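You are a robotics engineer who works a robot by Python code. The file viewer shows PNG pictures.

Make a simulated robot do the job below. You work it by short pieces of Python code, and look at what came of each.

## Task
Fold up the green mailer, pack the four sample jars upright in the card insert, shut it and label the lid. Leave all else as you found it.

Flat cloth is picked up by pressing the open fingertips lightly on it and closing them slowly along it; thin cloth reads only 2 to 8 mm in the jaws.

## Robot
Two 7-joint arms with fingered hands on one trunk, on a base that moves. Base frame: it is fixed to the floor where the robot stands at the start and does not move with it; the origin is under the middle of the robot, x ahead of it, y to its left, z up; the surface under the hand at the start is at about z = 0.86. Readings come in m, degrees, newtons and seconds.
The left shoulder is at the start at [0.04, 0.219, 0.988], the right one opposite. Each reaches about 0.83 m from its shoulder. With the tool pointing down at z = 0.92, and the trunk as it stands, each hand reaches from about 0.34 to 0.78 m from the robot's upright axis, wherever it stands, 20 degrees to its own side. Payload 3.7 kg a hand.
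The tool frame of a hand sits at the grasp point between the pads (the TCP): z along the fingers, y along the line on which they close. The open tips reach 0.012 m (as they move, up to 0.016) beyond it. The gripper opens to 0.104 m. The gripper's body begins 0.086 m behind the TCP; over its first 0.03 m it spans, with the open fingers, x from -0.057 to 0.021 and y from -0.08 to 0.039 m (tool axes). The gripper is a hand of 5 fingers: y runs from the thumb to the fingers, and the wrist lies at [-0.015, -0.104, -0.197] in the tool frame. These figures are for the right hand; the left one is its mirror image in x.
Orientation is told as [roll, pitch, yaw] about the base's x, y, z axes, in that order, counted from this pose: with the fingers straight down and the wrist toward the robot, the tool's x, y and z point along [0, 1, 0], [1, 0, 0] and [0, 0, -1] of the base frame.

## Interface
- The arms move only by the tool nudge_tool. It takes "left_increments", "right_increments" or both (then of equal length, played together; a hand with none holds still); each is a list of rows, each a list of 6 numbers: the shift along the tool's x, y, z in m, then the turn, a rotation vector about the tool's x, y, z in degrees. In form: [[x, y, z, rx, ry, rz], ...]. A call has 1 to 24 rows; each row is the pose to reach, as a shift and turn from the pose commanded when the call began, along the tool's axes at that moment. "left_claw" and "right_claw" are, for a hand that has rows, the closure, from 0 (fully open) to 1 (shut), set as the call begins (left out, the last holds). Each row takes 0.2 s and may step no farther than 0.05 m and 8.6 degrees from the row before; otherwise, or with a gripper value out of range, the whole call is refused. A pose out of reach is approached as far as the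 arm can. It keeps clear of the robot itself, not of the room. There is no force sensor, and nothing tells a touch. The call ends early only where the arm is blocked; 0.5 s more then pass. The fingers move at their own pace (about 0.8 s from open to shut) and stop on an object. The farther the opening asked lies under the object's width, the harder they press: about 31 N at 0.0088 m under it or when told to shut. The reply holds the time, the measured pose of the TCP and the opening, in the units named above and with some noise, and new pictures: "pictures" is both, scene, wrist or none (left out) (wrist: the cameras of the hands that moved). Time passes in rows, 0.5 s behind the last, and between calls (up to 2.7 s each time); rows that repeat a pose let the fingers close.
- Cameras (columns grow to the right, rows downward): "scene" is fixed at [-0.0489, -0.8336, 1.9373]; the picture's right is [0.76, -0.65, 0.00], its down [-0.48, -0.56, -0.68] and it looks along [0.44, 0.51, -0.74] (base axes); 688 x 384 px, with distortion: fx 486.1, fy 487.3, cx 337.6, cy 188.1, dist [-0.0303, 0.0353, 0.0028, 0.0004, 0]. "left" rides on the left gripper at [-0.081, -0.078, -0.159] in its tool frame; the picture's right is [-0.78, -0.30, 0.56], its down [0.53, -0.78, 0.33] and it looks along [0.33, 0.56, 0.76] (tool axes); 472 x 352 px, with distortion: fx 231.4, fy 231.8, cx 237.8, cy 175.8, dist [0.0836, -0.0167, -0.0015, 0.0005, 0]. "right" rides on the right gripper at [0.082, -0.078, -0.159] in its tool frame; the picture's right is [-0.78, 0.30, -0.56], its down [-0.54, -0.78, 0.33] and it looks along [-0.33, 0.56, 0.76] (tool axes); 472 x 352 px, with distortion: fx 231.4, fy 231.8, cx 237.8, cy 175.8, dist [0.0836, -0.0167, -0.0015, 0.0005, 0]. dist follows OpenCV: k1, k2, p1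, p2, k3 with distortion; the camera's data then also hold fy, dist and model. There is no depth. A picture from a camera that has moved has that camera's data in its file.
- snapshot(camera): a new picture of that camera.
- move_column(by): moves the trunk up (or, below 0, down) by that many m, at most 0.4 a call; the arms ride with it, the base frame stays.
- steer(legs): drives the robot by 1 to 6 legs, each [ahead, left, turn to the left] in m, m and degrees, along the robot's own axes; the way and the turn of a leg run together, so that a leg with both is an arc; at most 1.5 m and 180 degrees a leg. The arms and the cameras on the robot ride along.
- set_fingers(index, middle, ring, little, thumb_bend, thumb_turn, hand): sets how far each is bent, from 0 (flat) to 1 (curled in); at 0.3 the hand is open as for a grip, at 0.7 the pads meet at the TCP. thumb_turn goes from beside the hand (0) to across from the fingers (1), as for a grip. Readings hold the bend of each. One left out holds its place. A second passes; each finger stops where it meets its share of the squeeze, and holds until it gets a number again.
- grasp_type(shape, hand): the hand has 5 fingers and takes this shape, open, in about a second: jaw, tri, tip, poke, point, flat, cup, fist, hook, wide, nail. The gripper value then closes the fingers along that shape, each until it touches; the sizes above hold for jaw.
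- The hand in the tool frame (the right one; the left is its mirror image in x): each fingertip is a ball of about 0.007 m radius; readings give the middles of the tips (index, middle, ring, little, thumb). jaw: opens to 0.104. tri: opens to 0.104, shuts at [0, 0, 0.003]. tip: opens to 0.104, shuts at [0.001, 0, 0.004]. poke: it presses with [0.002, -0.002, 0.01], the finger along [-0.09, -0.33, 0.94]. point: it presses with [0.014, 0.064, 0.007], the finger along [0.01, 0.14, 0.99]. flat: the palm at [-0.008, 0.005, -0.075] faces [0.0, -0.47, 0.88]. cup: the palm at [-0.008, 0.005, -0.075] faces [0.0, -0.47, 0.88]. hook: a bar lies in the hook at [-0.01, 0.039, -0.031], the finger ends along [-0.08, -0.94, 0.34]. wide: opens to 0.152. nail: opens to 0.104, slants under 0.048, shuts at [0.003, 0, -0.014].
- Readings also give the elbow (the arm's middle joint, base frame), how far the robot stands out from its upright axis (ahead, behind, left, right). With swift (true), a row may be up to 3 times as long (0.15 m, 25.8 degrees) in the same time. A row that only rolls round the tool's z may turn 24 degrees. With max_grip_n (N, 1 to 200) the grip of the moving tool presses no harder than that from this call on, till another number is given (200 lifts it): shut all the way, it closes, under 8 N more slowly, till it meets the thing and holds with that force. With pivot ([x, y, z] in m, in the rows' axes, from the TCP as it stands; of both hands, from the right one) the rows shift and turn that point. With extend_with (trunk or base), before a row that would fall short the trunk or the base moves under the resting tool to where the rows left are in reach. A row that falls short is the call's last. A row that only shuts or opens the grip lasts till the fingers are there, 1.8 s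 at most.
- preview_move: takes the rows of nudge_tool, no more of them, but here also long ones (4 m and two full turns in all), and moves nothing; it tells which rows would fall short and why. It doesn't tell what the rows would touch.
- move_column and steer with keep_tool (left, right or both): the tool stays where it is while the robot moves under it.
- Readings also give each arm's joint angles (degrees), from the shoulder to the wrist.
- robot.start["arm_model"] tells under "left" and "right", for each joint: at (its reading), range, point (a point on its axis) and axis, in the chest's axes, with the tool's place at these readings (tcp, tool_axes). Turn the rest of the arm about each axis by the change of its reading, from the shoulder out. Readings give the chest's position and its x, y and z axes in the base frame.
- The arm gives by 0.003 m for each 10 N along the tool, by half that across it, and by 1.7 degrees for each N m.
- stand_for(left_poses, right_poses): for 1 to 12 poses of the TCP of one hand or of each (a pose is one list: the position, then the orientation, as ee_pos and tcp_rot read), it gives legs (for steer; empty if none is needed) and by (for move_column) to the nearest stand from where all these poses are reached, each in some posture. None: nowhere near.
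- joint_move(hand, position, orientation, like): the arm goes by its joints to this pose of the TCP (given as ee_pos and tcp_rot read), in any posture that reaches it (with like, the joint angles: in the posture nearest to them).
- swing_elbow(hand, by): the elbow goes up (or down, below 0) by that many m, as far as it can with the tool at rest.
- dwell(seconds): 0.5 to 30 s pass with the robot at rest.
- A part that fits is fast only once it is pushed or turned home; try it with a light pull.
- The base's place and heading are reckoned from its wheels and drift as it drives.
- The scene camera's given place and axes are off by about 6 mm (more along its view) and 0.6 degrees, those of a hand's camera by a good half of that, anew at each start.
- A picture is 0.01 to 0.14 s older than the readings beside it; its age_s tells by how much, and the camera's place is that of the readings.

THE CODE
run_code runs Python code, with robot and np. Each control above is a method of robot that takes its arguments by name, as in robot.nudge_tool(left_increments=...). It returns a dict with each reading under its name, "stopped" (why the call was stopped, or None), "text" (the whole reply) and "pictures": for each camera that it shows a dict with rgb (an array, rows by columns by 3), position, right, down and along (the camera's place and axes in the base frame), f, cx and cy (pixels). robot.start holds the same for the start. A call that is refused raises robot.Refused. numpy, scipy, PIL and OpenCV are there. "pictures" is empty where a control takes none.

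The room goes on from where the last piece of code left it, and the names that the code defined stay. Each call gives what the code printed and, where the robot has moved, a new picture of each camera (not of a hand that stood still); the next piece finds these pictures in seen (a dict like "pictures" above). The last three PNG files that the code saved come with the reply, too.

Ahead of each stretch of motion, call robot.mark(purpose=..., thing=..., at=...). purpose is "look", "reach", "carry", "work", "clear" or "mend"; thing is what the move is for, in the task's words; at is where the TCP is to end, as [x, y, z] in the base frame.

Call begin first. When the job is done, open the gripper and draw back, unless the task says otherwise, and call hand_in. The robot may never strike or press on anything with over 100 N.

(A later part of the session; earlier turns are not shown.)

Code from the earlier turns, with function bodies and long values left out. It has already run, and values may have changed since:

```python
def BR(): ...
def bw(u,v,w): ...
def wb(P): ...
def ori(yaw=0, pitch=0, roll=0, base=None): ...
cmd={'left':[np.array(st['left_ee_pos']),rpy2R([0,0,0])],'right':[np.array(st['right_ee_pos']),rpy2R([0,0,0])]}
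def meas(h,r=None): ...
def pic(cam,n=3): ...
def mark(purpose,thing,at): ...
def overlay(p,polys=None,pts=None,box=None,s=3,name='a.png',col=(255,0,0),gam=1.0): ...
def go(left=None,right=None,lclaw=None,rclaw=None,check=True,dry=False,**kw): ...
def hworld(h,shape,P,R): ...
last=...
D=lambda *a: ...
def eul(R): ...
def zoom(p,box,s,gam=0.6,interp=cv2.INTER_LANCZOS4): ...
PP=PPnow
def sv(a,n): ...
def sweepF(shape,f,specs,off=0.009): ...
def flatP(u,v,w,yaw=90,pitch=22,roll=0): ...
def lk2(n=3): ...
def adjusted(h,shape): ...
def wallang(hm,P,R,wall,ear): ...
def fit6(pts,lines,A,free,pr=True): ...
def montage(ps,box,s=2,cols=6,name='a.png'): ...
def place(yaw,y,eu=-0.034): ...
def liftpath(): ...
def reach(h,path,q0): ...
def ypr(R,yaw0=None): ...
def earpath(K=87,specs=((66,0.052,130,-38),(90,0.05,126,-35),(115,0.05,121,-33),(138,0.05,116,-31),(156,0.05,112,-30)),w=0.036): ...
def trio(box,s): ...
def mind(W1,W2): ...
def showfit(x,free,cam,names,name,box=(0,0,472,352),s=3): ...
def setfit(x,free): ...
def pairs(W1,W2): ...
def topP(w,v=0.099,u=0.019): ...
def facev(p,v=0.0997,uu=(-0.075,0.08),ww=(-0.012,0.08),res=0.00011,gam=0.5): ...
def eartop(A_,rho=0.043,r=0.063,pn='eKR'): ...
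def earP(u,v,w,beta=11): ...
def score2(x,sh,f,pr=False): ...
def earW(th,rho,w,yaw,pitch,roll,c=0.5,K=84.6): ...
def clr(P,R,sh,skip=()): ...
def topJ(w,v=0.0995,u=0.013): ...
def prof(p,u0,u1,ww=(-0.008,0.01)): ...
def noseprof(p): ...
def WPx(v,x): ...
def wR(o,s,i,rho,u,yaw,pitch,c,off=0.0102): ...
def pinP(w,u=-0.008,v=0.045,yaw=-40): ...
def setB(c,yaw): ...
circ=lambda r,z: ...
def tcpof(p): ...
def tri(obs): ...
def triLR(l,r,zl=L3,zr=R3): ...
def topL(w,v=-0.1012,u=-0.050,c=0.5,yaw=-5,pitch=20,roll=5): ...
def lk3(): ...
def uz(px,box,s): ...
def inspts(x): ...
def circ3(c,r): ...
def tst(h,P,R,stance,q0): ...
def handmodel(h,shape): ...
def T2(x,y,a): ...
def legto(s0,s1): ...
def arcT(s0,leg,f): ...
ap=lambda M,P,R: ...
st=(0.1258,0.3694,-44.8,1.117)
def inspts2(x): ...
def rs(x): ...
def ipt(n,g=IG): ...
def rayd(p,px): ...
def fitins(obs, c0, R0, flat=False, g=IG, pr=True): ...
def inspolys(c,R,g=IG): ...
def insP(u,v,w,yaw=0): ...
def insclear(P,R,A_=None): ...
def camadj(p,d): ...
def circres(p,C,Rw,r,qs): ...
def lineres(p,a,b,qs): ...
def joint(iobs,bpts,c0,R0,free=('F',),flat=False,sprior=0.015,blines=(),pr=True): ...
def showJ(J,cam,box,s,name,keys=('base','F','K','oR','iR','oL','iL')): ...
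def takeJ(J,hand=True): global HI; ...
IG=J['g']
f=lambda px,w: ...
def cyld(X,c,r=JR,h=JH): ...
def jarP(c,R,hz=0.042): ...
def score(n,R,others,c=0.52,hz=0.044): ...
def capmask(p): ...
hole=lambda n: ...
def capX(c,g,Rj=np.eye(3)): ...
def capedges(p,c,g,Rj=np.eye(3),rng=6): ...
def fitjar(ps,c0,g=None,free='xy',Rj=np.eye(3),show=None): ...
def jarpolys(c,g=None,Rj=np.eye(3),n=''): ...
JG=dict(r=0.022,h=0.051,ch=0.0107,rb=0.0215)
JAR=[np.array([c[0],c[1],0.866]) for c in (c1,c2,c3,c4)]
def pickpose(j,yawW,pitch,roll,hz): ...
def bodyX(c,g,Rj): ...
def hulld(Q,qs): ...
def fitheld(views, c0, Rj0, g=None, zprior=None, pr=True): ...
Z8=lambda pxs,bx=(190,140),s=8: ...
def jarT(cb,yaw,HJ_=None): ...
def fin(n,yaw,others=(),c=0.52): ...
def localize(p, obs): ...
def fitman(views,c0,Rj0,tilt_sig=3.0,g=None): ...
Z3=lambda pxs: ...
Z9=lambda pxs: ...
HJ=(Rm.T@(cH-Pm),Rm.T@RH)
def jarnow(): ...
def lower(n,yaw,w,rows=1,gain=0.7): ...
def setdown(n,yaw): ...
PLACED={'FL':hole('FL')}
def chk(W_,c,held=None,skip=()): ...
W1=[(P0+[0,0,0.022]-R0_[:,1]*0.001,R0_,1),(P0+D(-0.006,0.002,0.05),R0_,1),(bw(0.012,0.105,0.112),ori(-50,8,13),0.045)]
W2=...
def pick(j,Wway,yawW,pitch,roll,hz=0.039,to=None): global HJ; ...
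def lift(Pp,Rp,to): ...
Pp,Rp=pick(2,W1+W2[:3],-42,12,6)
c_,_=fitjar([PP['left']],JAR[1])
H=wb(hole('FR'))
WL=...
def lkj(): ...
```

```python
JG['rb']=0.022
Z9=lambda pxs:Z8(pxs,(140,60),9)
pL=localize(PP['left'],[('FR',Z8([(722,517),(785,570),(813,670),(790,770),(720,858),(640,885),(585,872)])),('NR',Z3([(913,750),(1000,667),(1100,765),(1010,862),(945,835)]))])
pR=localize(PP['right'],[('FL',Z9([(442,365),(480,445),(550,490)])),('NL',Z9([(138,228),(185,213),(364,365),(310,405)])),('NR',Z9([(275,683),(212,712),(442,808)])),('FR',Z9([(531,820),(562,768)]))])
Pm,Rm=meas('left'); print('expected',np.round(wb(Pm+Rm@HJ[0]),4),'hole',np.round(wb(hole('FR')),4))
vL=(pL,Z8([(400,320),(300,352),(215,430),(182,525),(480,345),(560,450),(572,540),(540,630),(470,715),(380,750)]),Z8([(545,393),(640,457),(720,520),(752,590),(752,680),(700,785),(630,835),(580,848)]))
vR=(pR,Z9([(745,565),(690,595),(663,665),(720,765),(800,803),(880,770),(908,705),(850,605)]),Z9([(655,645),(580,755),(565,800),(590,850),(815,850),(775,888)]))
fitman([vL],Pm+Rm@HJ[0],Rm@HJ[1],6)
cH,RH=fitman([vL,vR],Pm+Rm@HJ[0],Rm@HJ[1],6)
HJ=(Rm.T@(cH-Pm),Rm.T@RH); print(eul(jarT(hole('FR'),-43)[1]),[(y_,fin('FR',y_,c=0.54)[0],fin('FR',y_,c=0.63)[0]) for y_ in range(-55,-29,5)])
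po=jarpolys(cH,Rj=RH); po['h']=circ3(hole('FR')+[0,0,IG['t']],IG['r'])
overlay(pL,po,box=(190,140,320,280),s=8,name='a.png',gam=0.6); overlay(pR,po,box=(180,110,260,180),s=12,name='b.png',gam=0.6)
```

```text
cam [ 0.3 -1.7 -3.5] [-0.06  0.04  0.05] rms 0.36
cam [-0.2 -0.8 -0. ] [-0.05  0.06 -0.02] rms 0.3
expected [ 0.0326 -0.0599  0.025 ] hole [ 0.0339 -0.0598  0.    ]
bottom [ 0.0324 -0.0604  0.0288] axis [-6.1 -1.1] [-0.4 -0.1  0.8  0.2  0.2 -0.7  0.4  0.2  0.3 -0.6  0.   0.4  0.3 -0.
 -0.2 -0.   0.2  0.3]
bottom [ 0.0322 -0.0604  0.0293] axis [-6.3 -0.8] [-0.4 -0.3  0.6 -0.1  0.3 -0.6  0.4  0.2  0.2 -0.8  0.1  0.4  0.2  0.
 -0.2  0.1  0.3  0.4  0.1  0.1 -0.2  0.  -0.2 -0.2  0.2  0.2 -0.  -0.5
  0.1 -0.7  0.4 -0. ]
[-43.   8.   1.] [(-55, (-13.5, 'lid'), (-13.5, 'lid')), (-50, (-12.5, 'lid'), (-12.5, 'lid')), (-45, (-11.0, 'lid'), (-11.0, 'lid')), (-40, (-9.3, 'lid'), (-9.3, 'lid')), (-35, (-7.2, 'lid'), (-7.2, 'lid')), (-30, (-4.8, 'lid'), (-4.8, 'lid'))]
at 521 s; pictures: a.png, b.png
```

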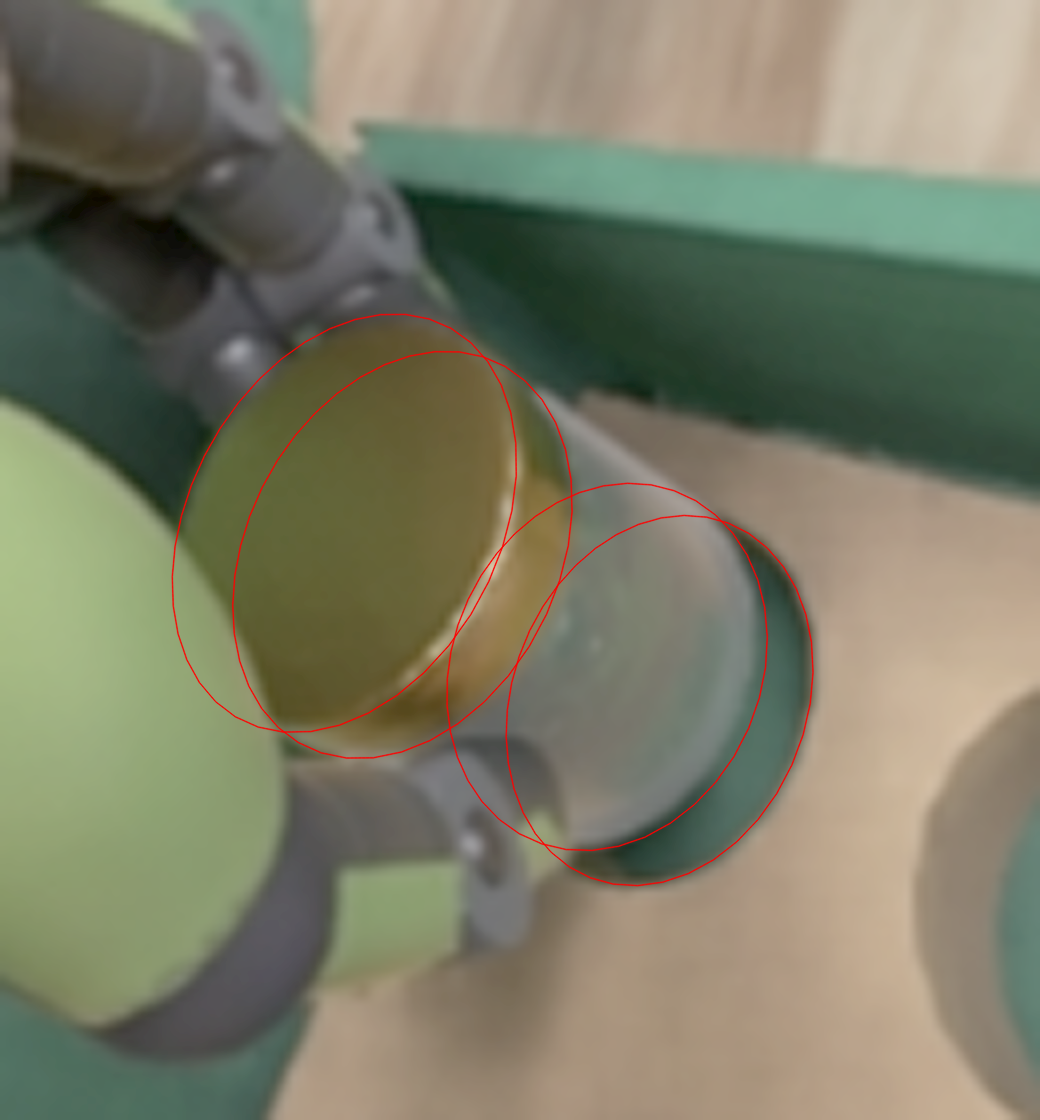

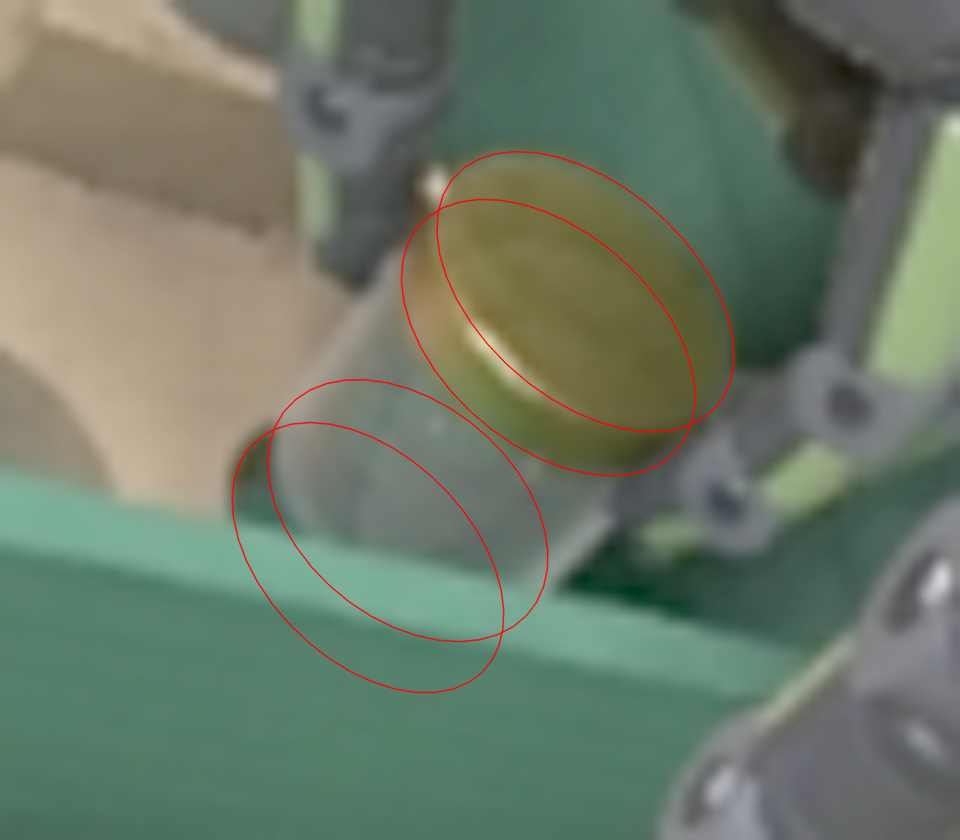

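```python
for n in ['FR','NR']:
    print(n,[(y_,fin(n,y_,c=0.54),fin(n,y_,c=0.63)[0]) for y_ in (range(-25,16,10) if n=='FR' else range(-55,-24,5))])
print(tst('left',*jarT(hole('NR'),-42),st,last['left_joint angles']),mind(hworld('left',('tri',0.54),*jarT(hole('NR'),-42)),hworld('right',0.6,*meas('right'))))
```

```text
FR [(-25, [(-3.3, 'lid'), (-3.1, 'K')], (-2.2, 'lid')), (-15, [(-3.2, 'lid'), (-2.9, 'K')], (-1.5, 'lid')), (-5, [(-1.9, 'lid'), (-1.5, 'K')], (-0.2, 'lid')), (5, [(-0.9, 'lid'), (-0.5, 'K')], (0.8, 'lid')), (15, [(-0.3, 'lid'), (0.1, 'K')], (1.4, 'lid'))]
NR [(-55, [(0.7, 'iR'), (0.7, 'sR')], (2.3, 'iR')), (-50, [(2.3, 'iR'), (2.3, 'sR')], (3.9, 'iR')), (-45, [(4.2, 'iR'), (4.2, 'sR')], (5.6, 'iR')), (-40, [(6.3, 'iR'), (6.3, 'sR')], (7.6, 'iR')), (-35, [(4.9, 'F'), (8.6, 'iR')], (6.7, 'F')), (-30, [(3.0, 'F'), (11.0, 'iR')], (4.9, 'F')), (-25, [(1.4, 'F'), (13.6, 'iR')], (3.4, 'F'))]
27(e116) 0.10634252219858745
at 521 s; pictures: none, as the robot has not moved
```

```python
H=wb(hole('NR'))
WL=[(*jarT(bw(0.0,H[1],0.029),-40),1),(*jarT(bw(H[0]+0.002,H[1],0.026),-38),1),(*jarT(bw(H[0],H[1],0.023),-38),1)]
chk(WL,0.62,held=HJ,skip=(2,3))
mark('carry','sample jar',jarT(hole('NR'),-38)[0])
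go(left=WL); lkj(); print(last['left_fingertips'])
```

```text
12iR 12iR 12iR
('32 27 27', array([ 83,  32, -85, 117,  43, -78,  71]))
left tcp [0.4906 0.0484 0.9214] box [-0.0286 -0.0569  0.0603] err mm [-0.6  0.3 -1.9] deg [ 0.1  0.  -0.1] gap 0.0368 bend [0.57, 0.58, 1.0, 1.0, 0.56, 1.0] q [ 70  29 -70 117  37 -86  61]
[[-0.0081, 0.0253, 0.0043], [0.0098, 0.023, 0.003], [0.0253, -0.0056, -0.0644], [0.0366, -0.0055, -0.0701], [0.0012, -0.0262, 0.003]]
at 522 s; pictures: scene, left, a.png, b.png, c.png
```

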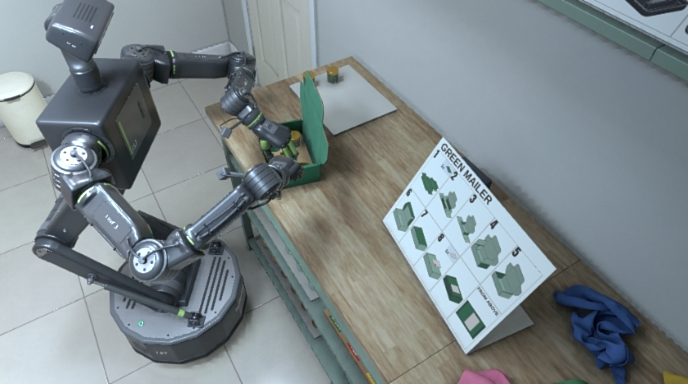

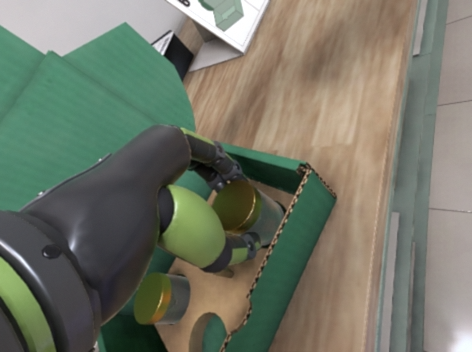

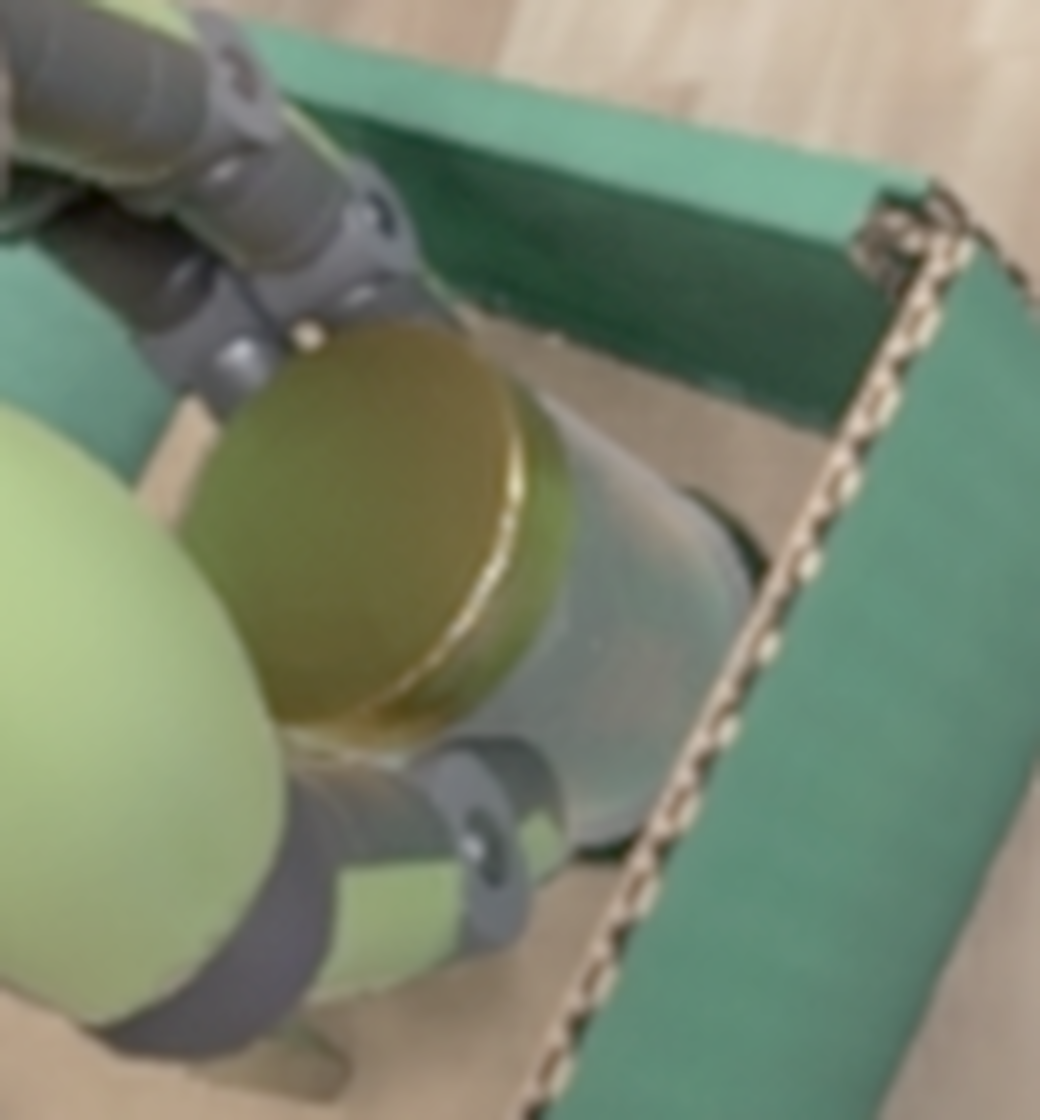

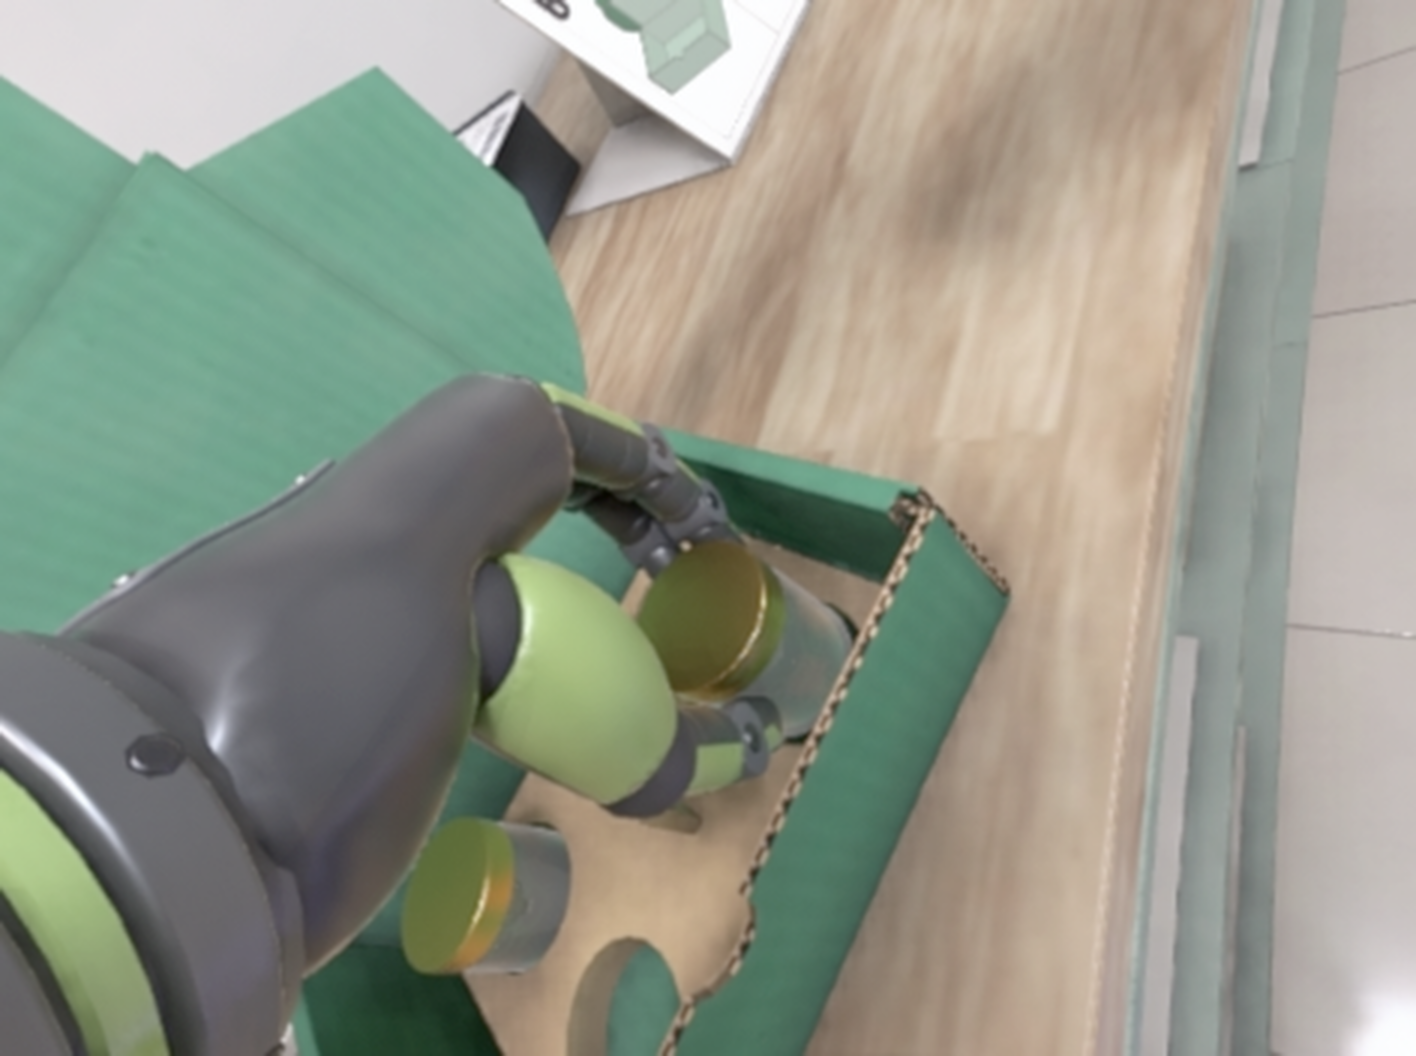

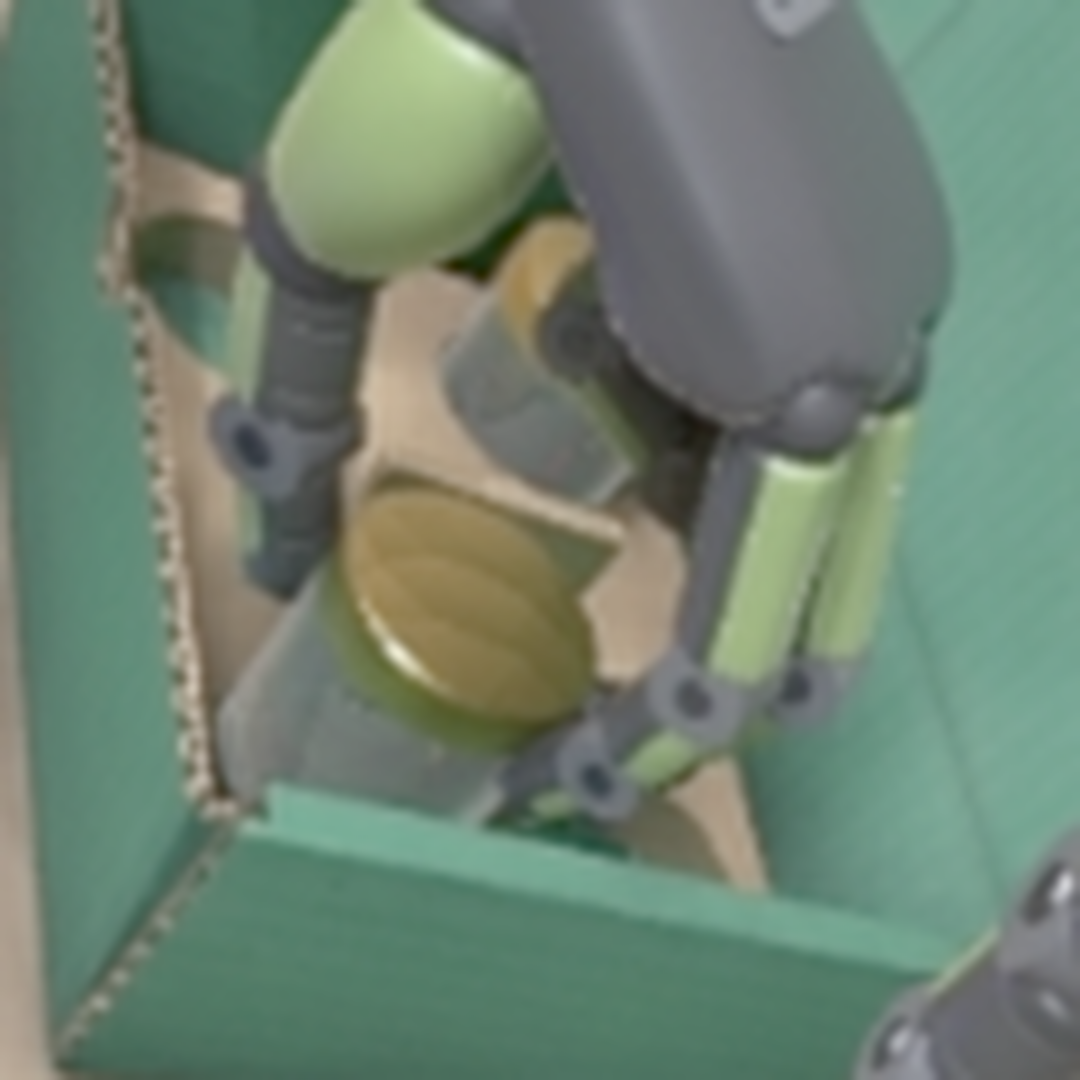

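```python
pL=localize(PP['left'],[('NR',Z8([(690,488),(735,515),(768,562),(615,862),(578,858)])),('NL',Z3([(568,1030),(590,965),(632,938),(675,985)])),('FL',Z3([(545,823),(571,870),(550,945),(515,975)]))])
pR=dict(pR); pR['rgb']=PP['right']['rgb']
Pm,Rm=meas('left'); print('expected',np.round(wb(Pm+Rm@HJ[0]),4),'hole',np.round(wb(hole('NR')),4))
vL=(pL,vL[1],Z8([(545,393),(640,457),(720,520),(752,590),(630,835),(580,848)]))
vR=(pR,Z9([(400,485),(350,530),(335,600),(390,705),(490,752),(595,670),(520,530)]),Z9([(325,570),(230,700),(218,740),(235,790),(495,790),(465,820)]))
cH,RH=fitman([vL,vR],Pm+Rm@HJ[0],Rm@HJ[1],2)
po=jarpolys(cH,Rj=RH); po['h']=circ3(hole('NR')+[0,0,IG['t']],IG['r'])
overlay(pL,po,box=(190,140,320,280),s=8,name='a.png',gam=0.6); overlay(pR,po,box=(150,100,230,170),s=12,name='b.png',gam=0.6)
```

```text
cam [-0.9 -0.5 -0.6] [ 0.01  0.04 -0.07] rms 0.33
expected [-0.0312 -0.0594  0.0211] hole [-0.0305 -0.0598  0.    ]
bottom [-0.0308 -0.0593  0.0208] axis [ 0.2 -0.4] [-0.3 -0.1  0.9  0.3  0.3 -0.7  0.5  0.4  0.4 -0.5  0.1  0.4  0.3  0.1
  0.4  0.5  0.2 -0.6 -1.5 -0.  -0.  -0.5 -0.5 -1.  -0.8 -0.3 -0.5 -0.8
 -1.1]
at 522 s; pictures: a.png, b.png
```

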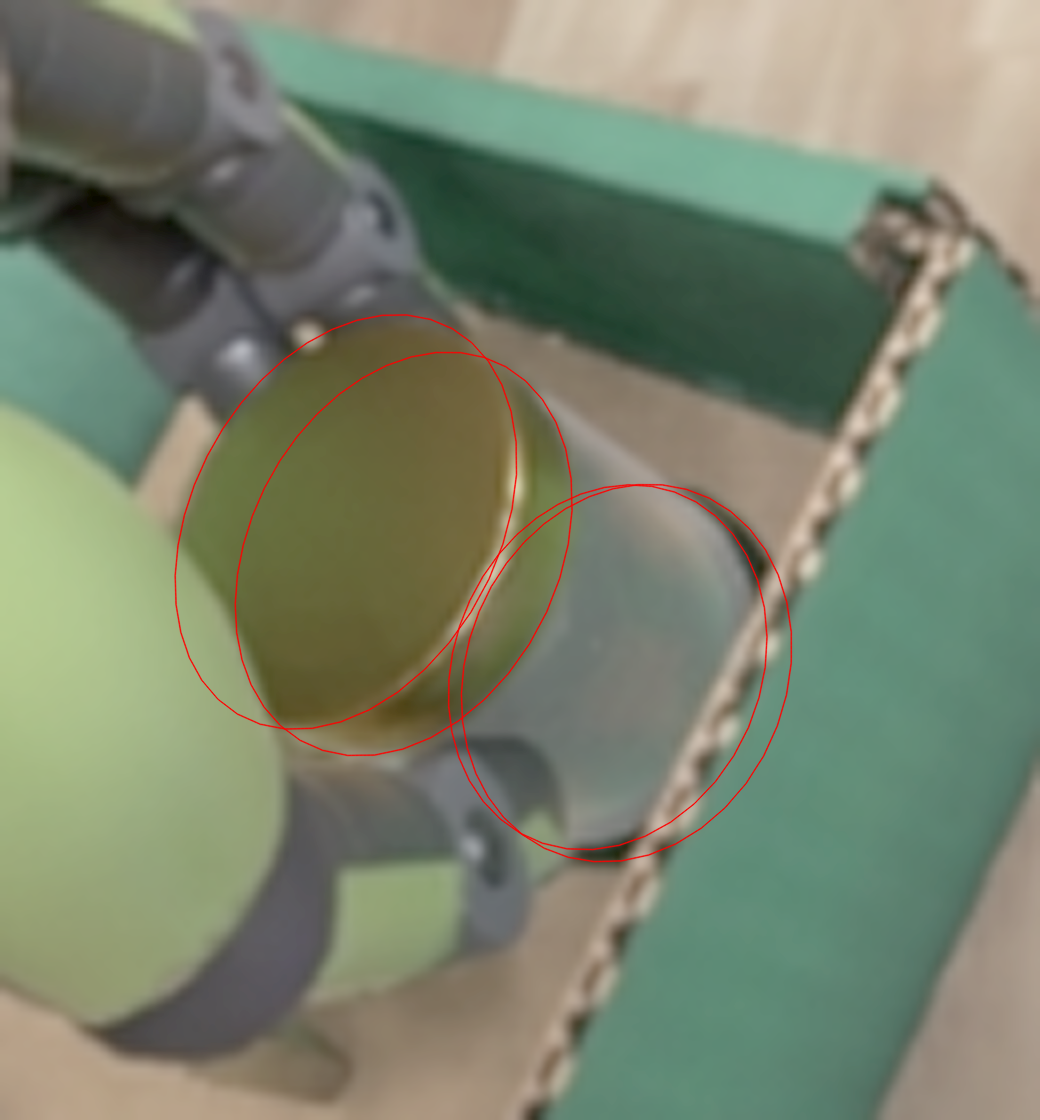

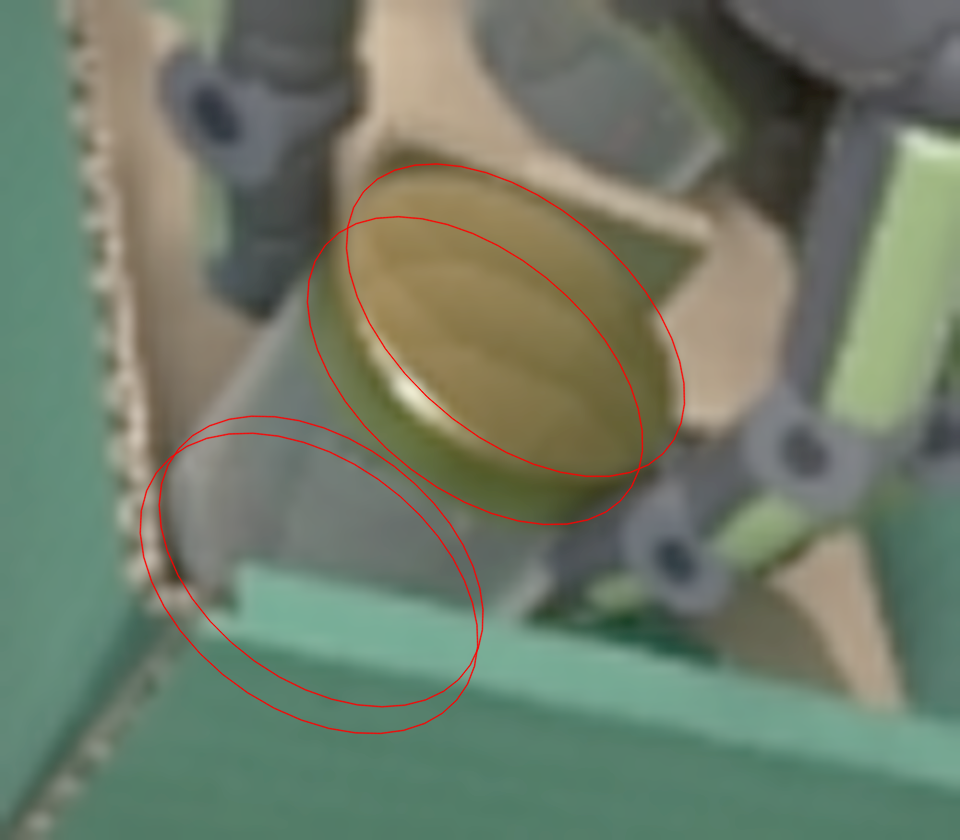

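```python
HJ=(Rm.T@(cH-Pm),Rm.T@RH)
def insertjar(n,yaw):
    d=BR().T@(jarnow()-hole(n)); P0,R0_=cmd['left']; P1=P0-D(d[0],d[1],0)
    rows=[(P1-[0,0,max(d[2]-0.0185,0.001)],R0_,1 if d[2]<0.024 else 2),(P1-[0,0,d[2]-0.008],R0_,2)]
    go(left=rows); d=BR().T@(jarnow()-hole(n))*1000; print('  jar vs hole mm',np.round(d,1)); return d[2]<10.5
ok=insertjar('NR',-38)
PP['left']=pic('left',3); sv(zoom(PP['left'],(190,140,320,280),8,0.6),'a.png'); Pm,Rm=meas('left')
if ok:
    setdown('NR',-38); PLACED['NR']=hole('NR')
    PP['left']=pic('left',3); PP['right']=pic('right',3); sv(zoom(PP['left'],(190,140,320,280),8,0.6),'b.png'); sv(zoom(PP['right'],(140,60,260,180),9,0.6),'c.png')
```

```text
left tcp [0.4914 0.0481 0.9078] box [-0.0277 -0.0568  0.0467] err mm [-0.1  0.8 -2.7] deg [ 0.2 -0.2 -0.1] gap 0.0368 bend [0.57, 0.58, 1.0, 1.0, 0.56, 1.0] q [ 68  29 -71 117  36 -85  61]
  jar vs hole mm [0.7 0.6 7.1]
left tcp [0.4915 0.0482 0.902 ] box [-0.0277 -0.0567  0.0409] err mm [-0.   0.9 -0.9] deg [ 0.2 -0.2 -0.1] gap 0.0368 bend [0.57, 0.58, 1.0, 1.0, 0.56, 1.0] q [ 68  29 -71 117  35 -85  61]
  jar vs hole mm [0.7 0.7 1.3]
left tcp [0.4904 0.049  0.9014] box [-0.029  -0.0564  0.0403] err mm [-1.4  1.2 -1.5] deg [ 0.1 -0.3 -0.1] gap 0.0476 bend [0.52, 0.52, 0.98, 0.98, 0.52, 1.0] q [ 68  29 -71 117  35 -85  61]
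[[-0.0088, 0.0306, 0.0041], [0.0089, 0.0305, 0.0038], [0.0249, -0.0066, -0.0603], [0.0372, -0.0068, -0.0648], [0.0009, -0.032, 0.0035]]
at 525 s; pictures: scene, left, a.png, b.png, c.png
```

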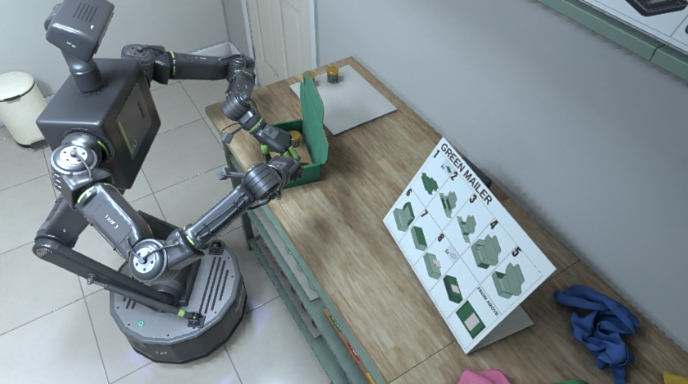

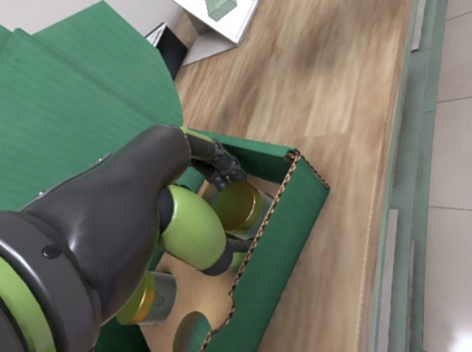

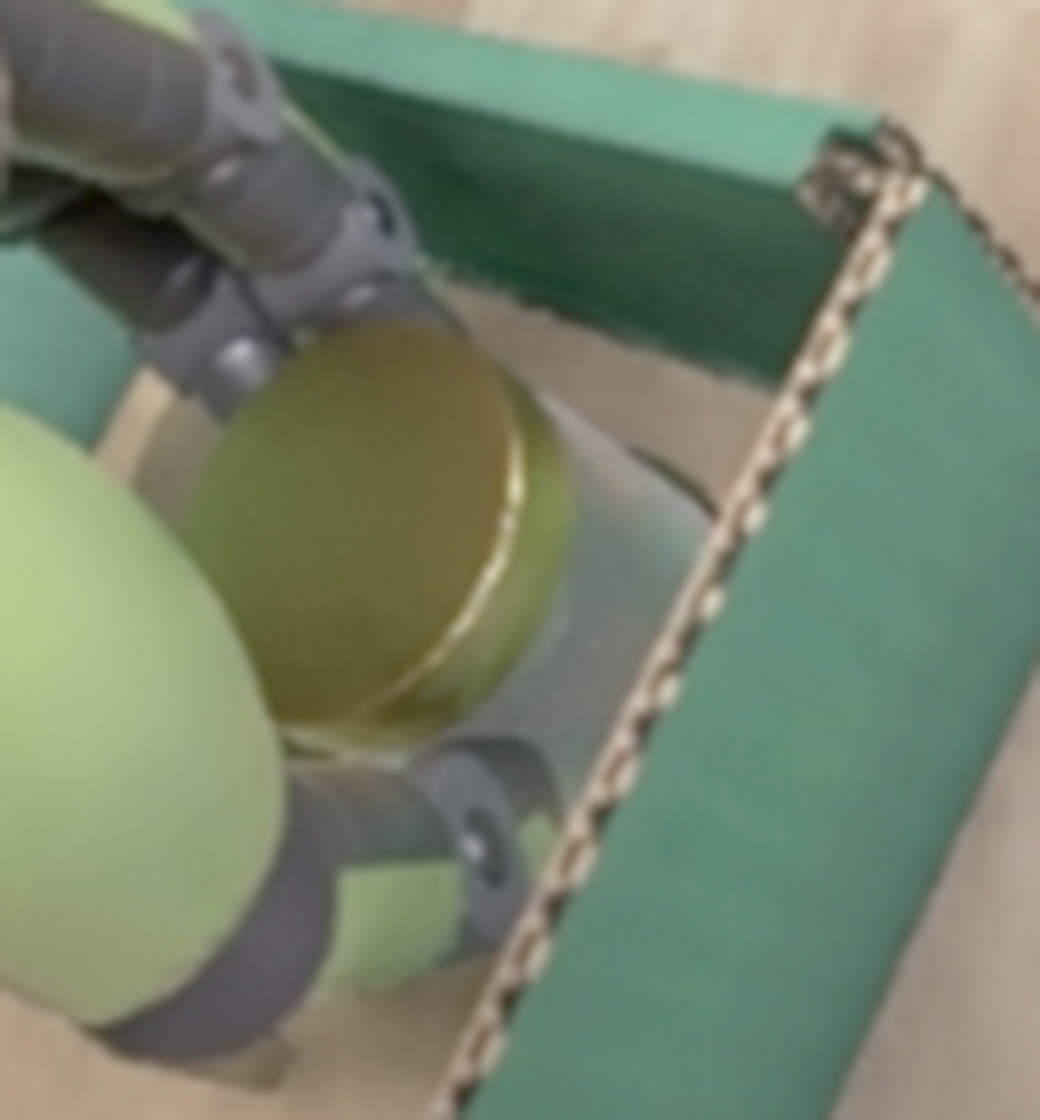

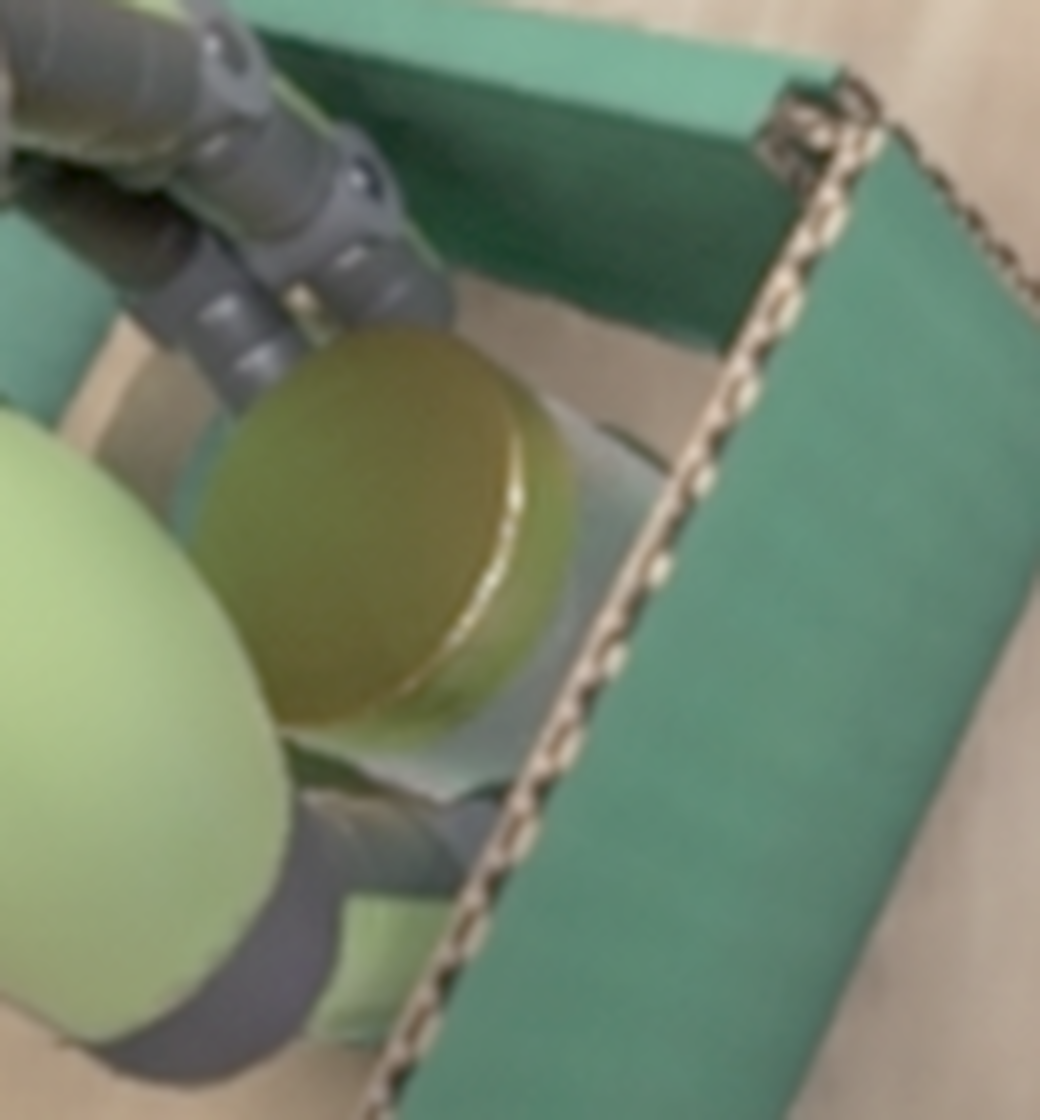

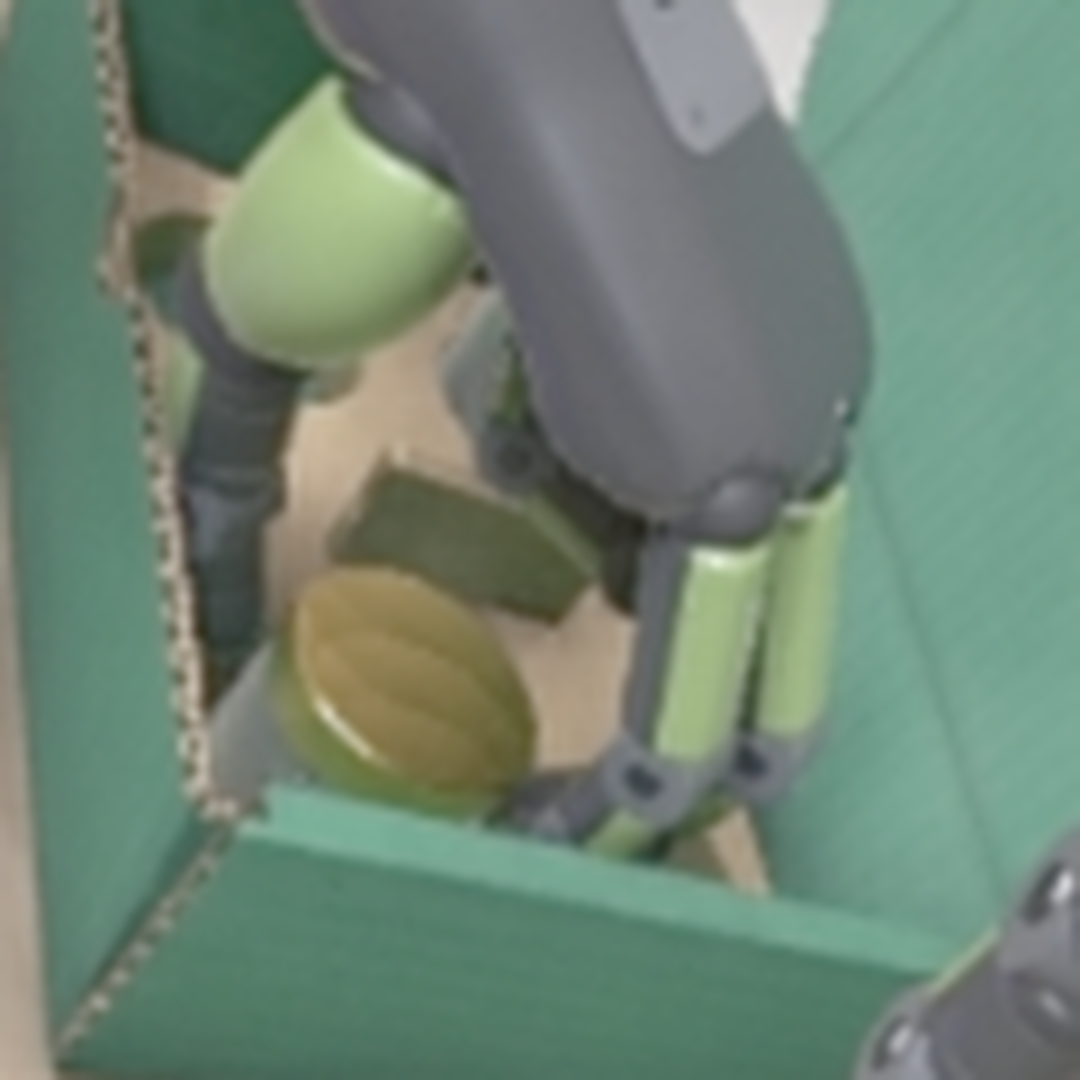

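```python
P0,R0_=cmd['left']
Wway=[(P0+[0,0,0.024],R0_,1),(P0+D(0.002,0.008,0.055),R0_,1),(bw(-0.008,0.03,0.115),ori(-40,9,4),0.045),(bw(0.005,0.18,0.116),ori(-40,11,8),0.045),(bw(0.07,0.265,0.116),ori(-33,13,11),0.045),(bw(0.17,0.33,0.112),ori(-25,14,13),0.045)]
Pp,Rp=pickpose(1,-45,14,13,0.040)
chk(Wway+[(Pp+[-0.006,0.003,0.042],Rp,0.045)],0.54,skip=(2,3)); 
X=np.vstack(list(hworld('left',('tri',0.4),Pp,Rp).values())); print(cyld(X,JAR[0]).min())
Pp,Rp=pick(1,Wway,-45,14,13,hz=0.041)
lift(Pp,Rp,'FR')
```

```text
2NR 26F 39F 46lid 32sL 33sL 40sL 53fL 47fL 51fL 72fL 76J1 53J1 37J1 27J1 22J2
('27 26 22 18 14 11 9 8 11 15 19 25 33 40 50 61', array([ 64,  70, -54,  82,  57, -52,  12]))
0.017163838519038927
left tcp [0.9076 0.3148 0.9546] box [0.2446 0.3557 0.0935] err mm [-0.9  0.5 -0.2] deg [-0.1 -0.1  0.2] gap 0.0478 bend [0.52, 0.52, 0.95, 0.96, 0.51, 1.0] q [ 65  70 -56  83  57 -51  14]
jar [0.9165 0.3112 0.866 ] {'r': 0.022, 'h': 0.051, 'ch': 0.0107, 'rb': 0.022} n [76] rms 0.38
left tcp [0.9153 0.3107 0.9129] box [0.2533 0.3551 0.0518] err mm [1.1 0.1 0.1] deg [-0.1 -0.1  0.2] gap 0.06 bend [0.47, 0.46, 0.95, 0.96, 0.48, 1.0] q [ 61  69 -57  81  55 -46  15]
left tcp [0.9152 0.3107 0.9128] box [0.2532 0.355  0.0517] err mm [1.  0.1 0. ] deg [-0.1 -0.1  0.2] gap 0.0362 bend [0.56, 0.56, 0.98, 0.99, 0.55, 1.0] q [ 61  68 -57  81  55 -46  15]
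[[-0.009, 0.0244, 0.0046], [0.0089, 0.0257, 0.0038], [0.0248, -0.0067, -0.06], [0.036, -0.0081, -0.0664], [0.0005, -0.0275, 0.0035]]
jar [0.9188 0.3097 0.866 ] {'r': 0.022, 'h': 0.051, 'ch': 0.0107, 'rb': 0.022} n [68] rms 0.69
left tcp [0.8967 0.3108 0.993 ] box [0.2363 0.3476 0.1319] err mm [ 2.3  0.8 -1.8] deg [-0.1 -0.1  0.2] gap 0.0365 bend [0.57, 0.56, 1.0, 1.0, 0.55, 1.0] q [ 71  71 -57  86  59 -57  14]
[[-0.009, 0.0244, 0.004], [0.0089, 0.0248, 0.0036], [0.025, -0.0052, -0.0648], [0.0371, -0.005, -0.0709], [0.0005, -0.0275, 0.0035]]
at 534 s; pictures: scene, left, a.png, b.png
```

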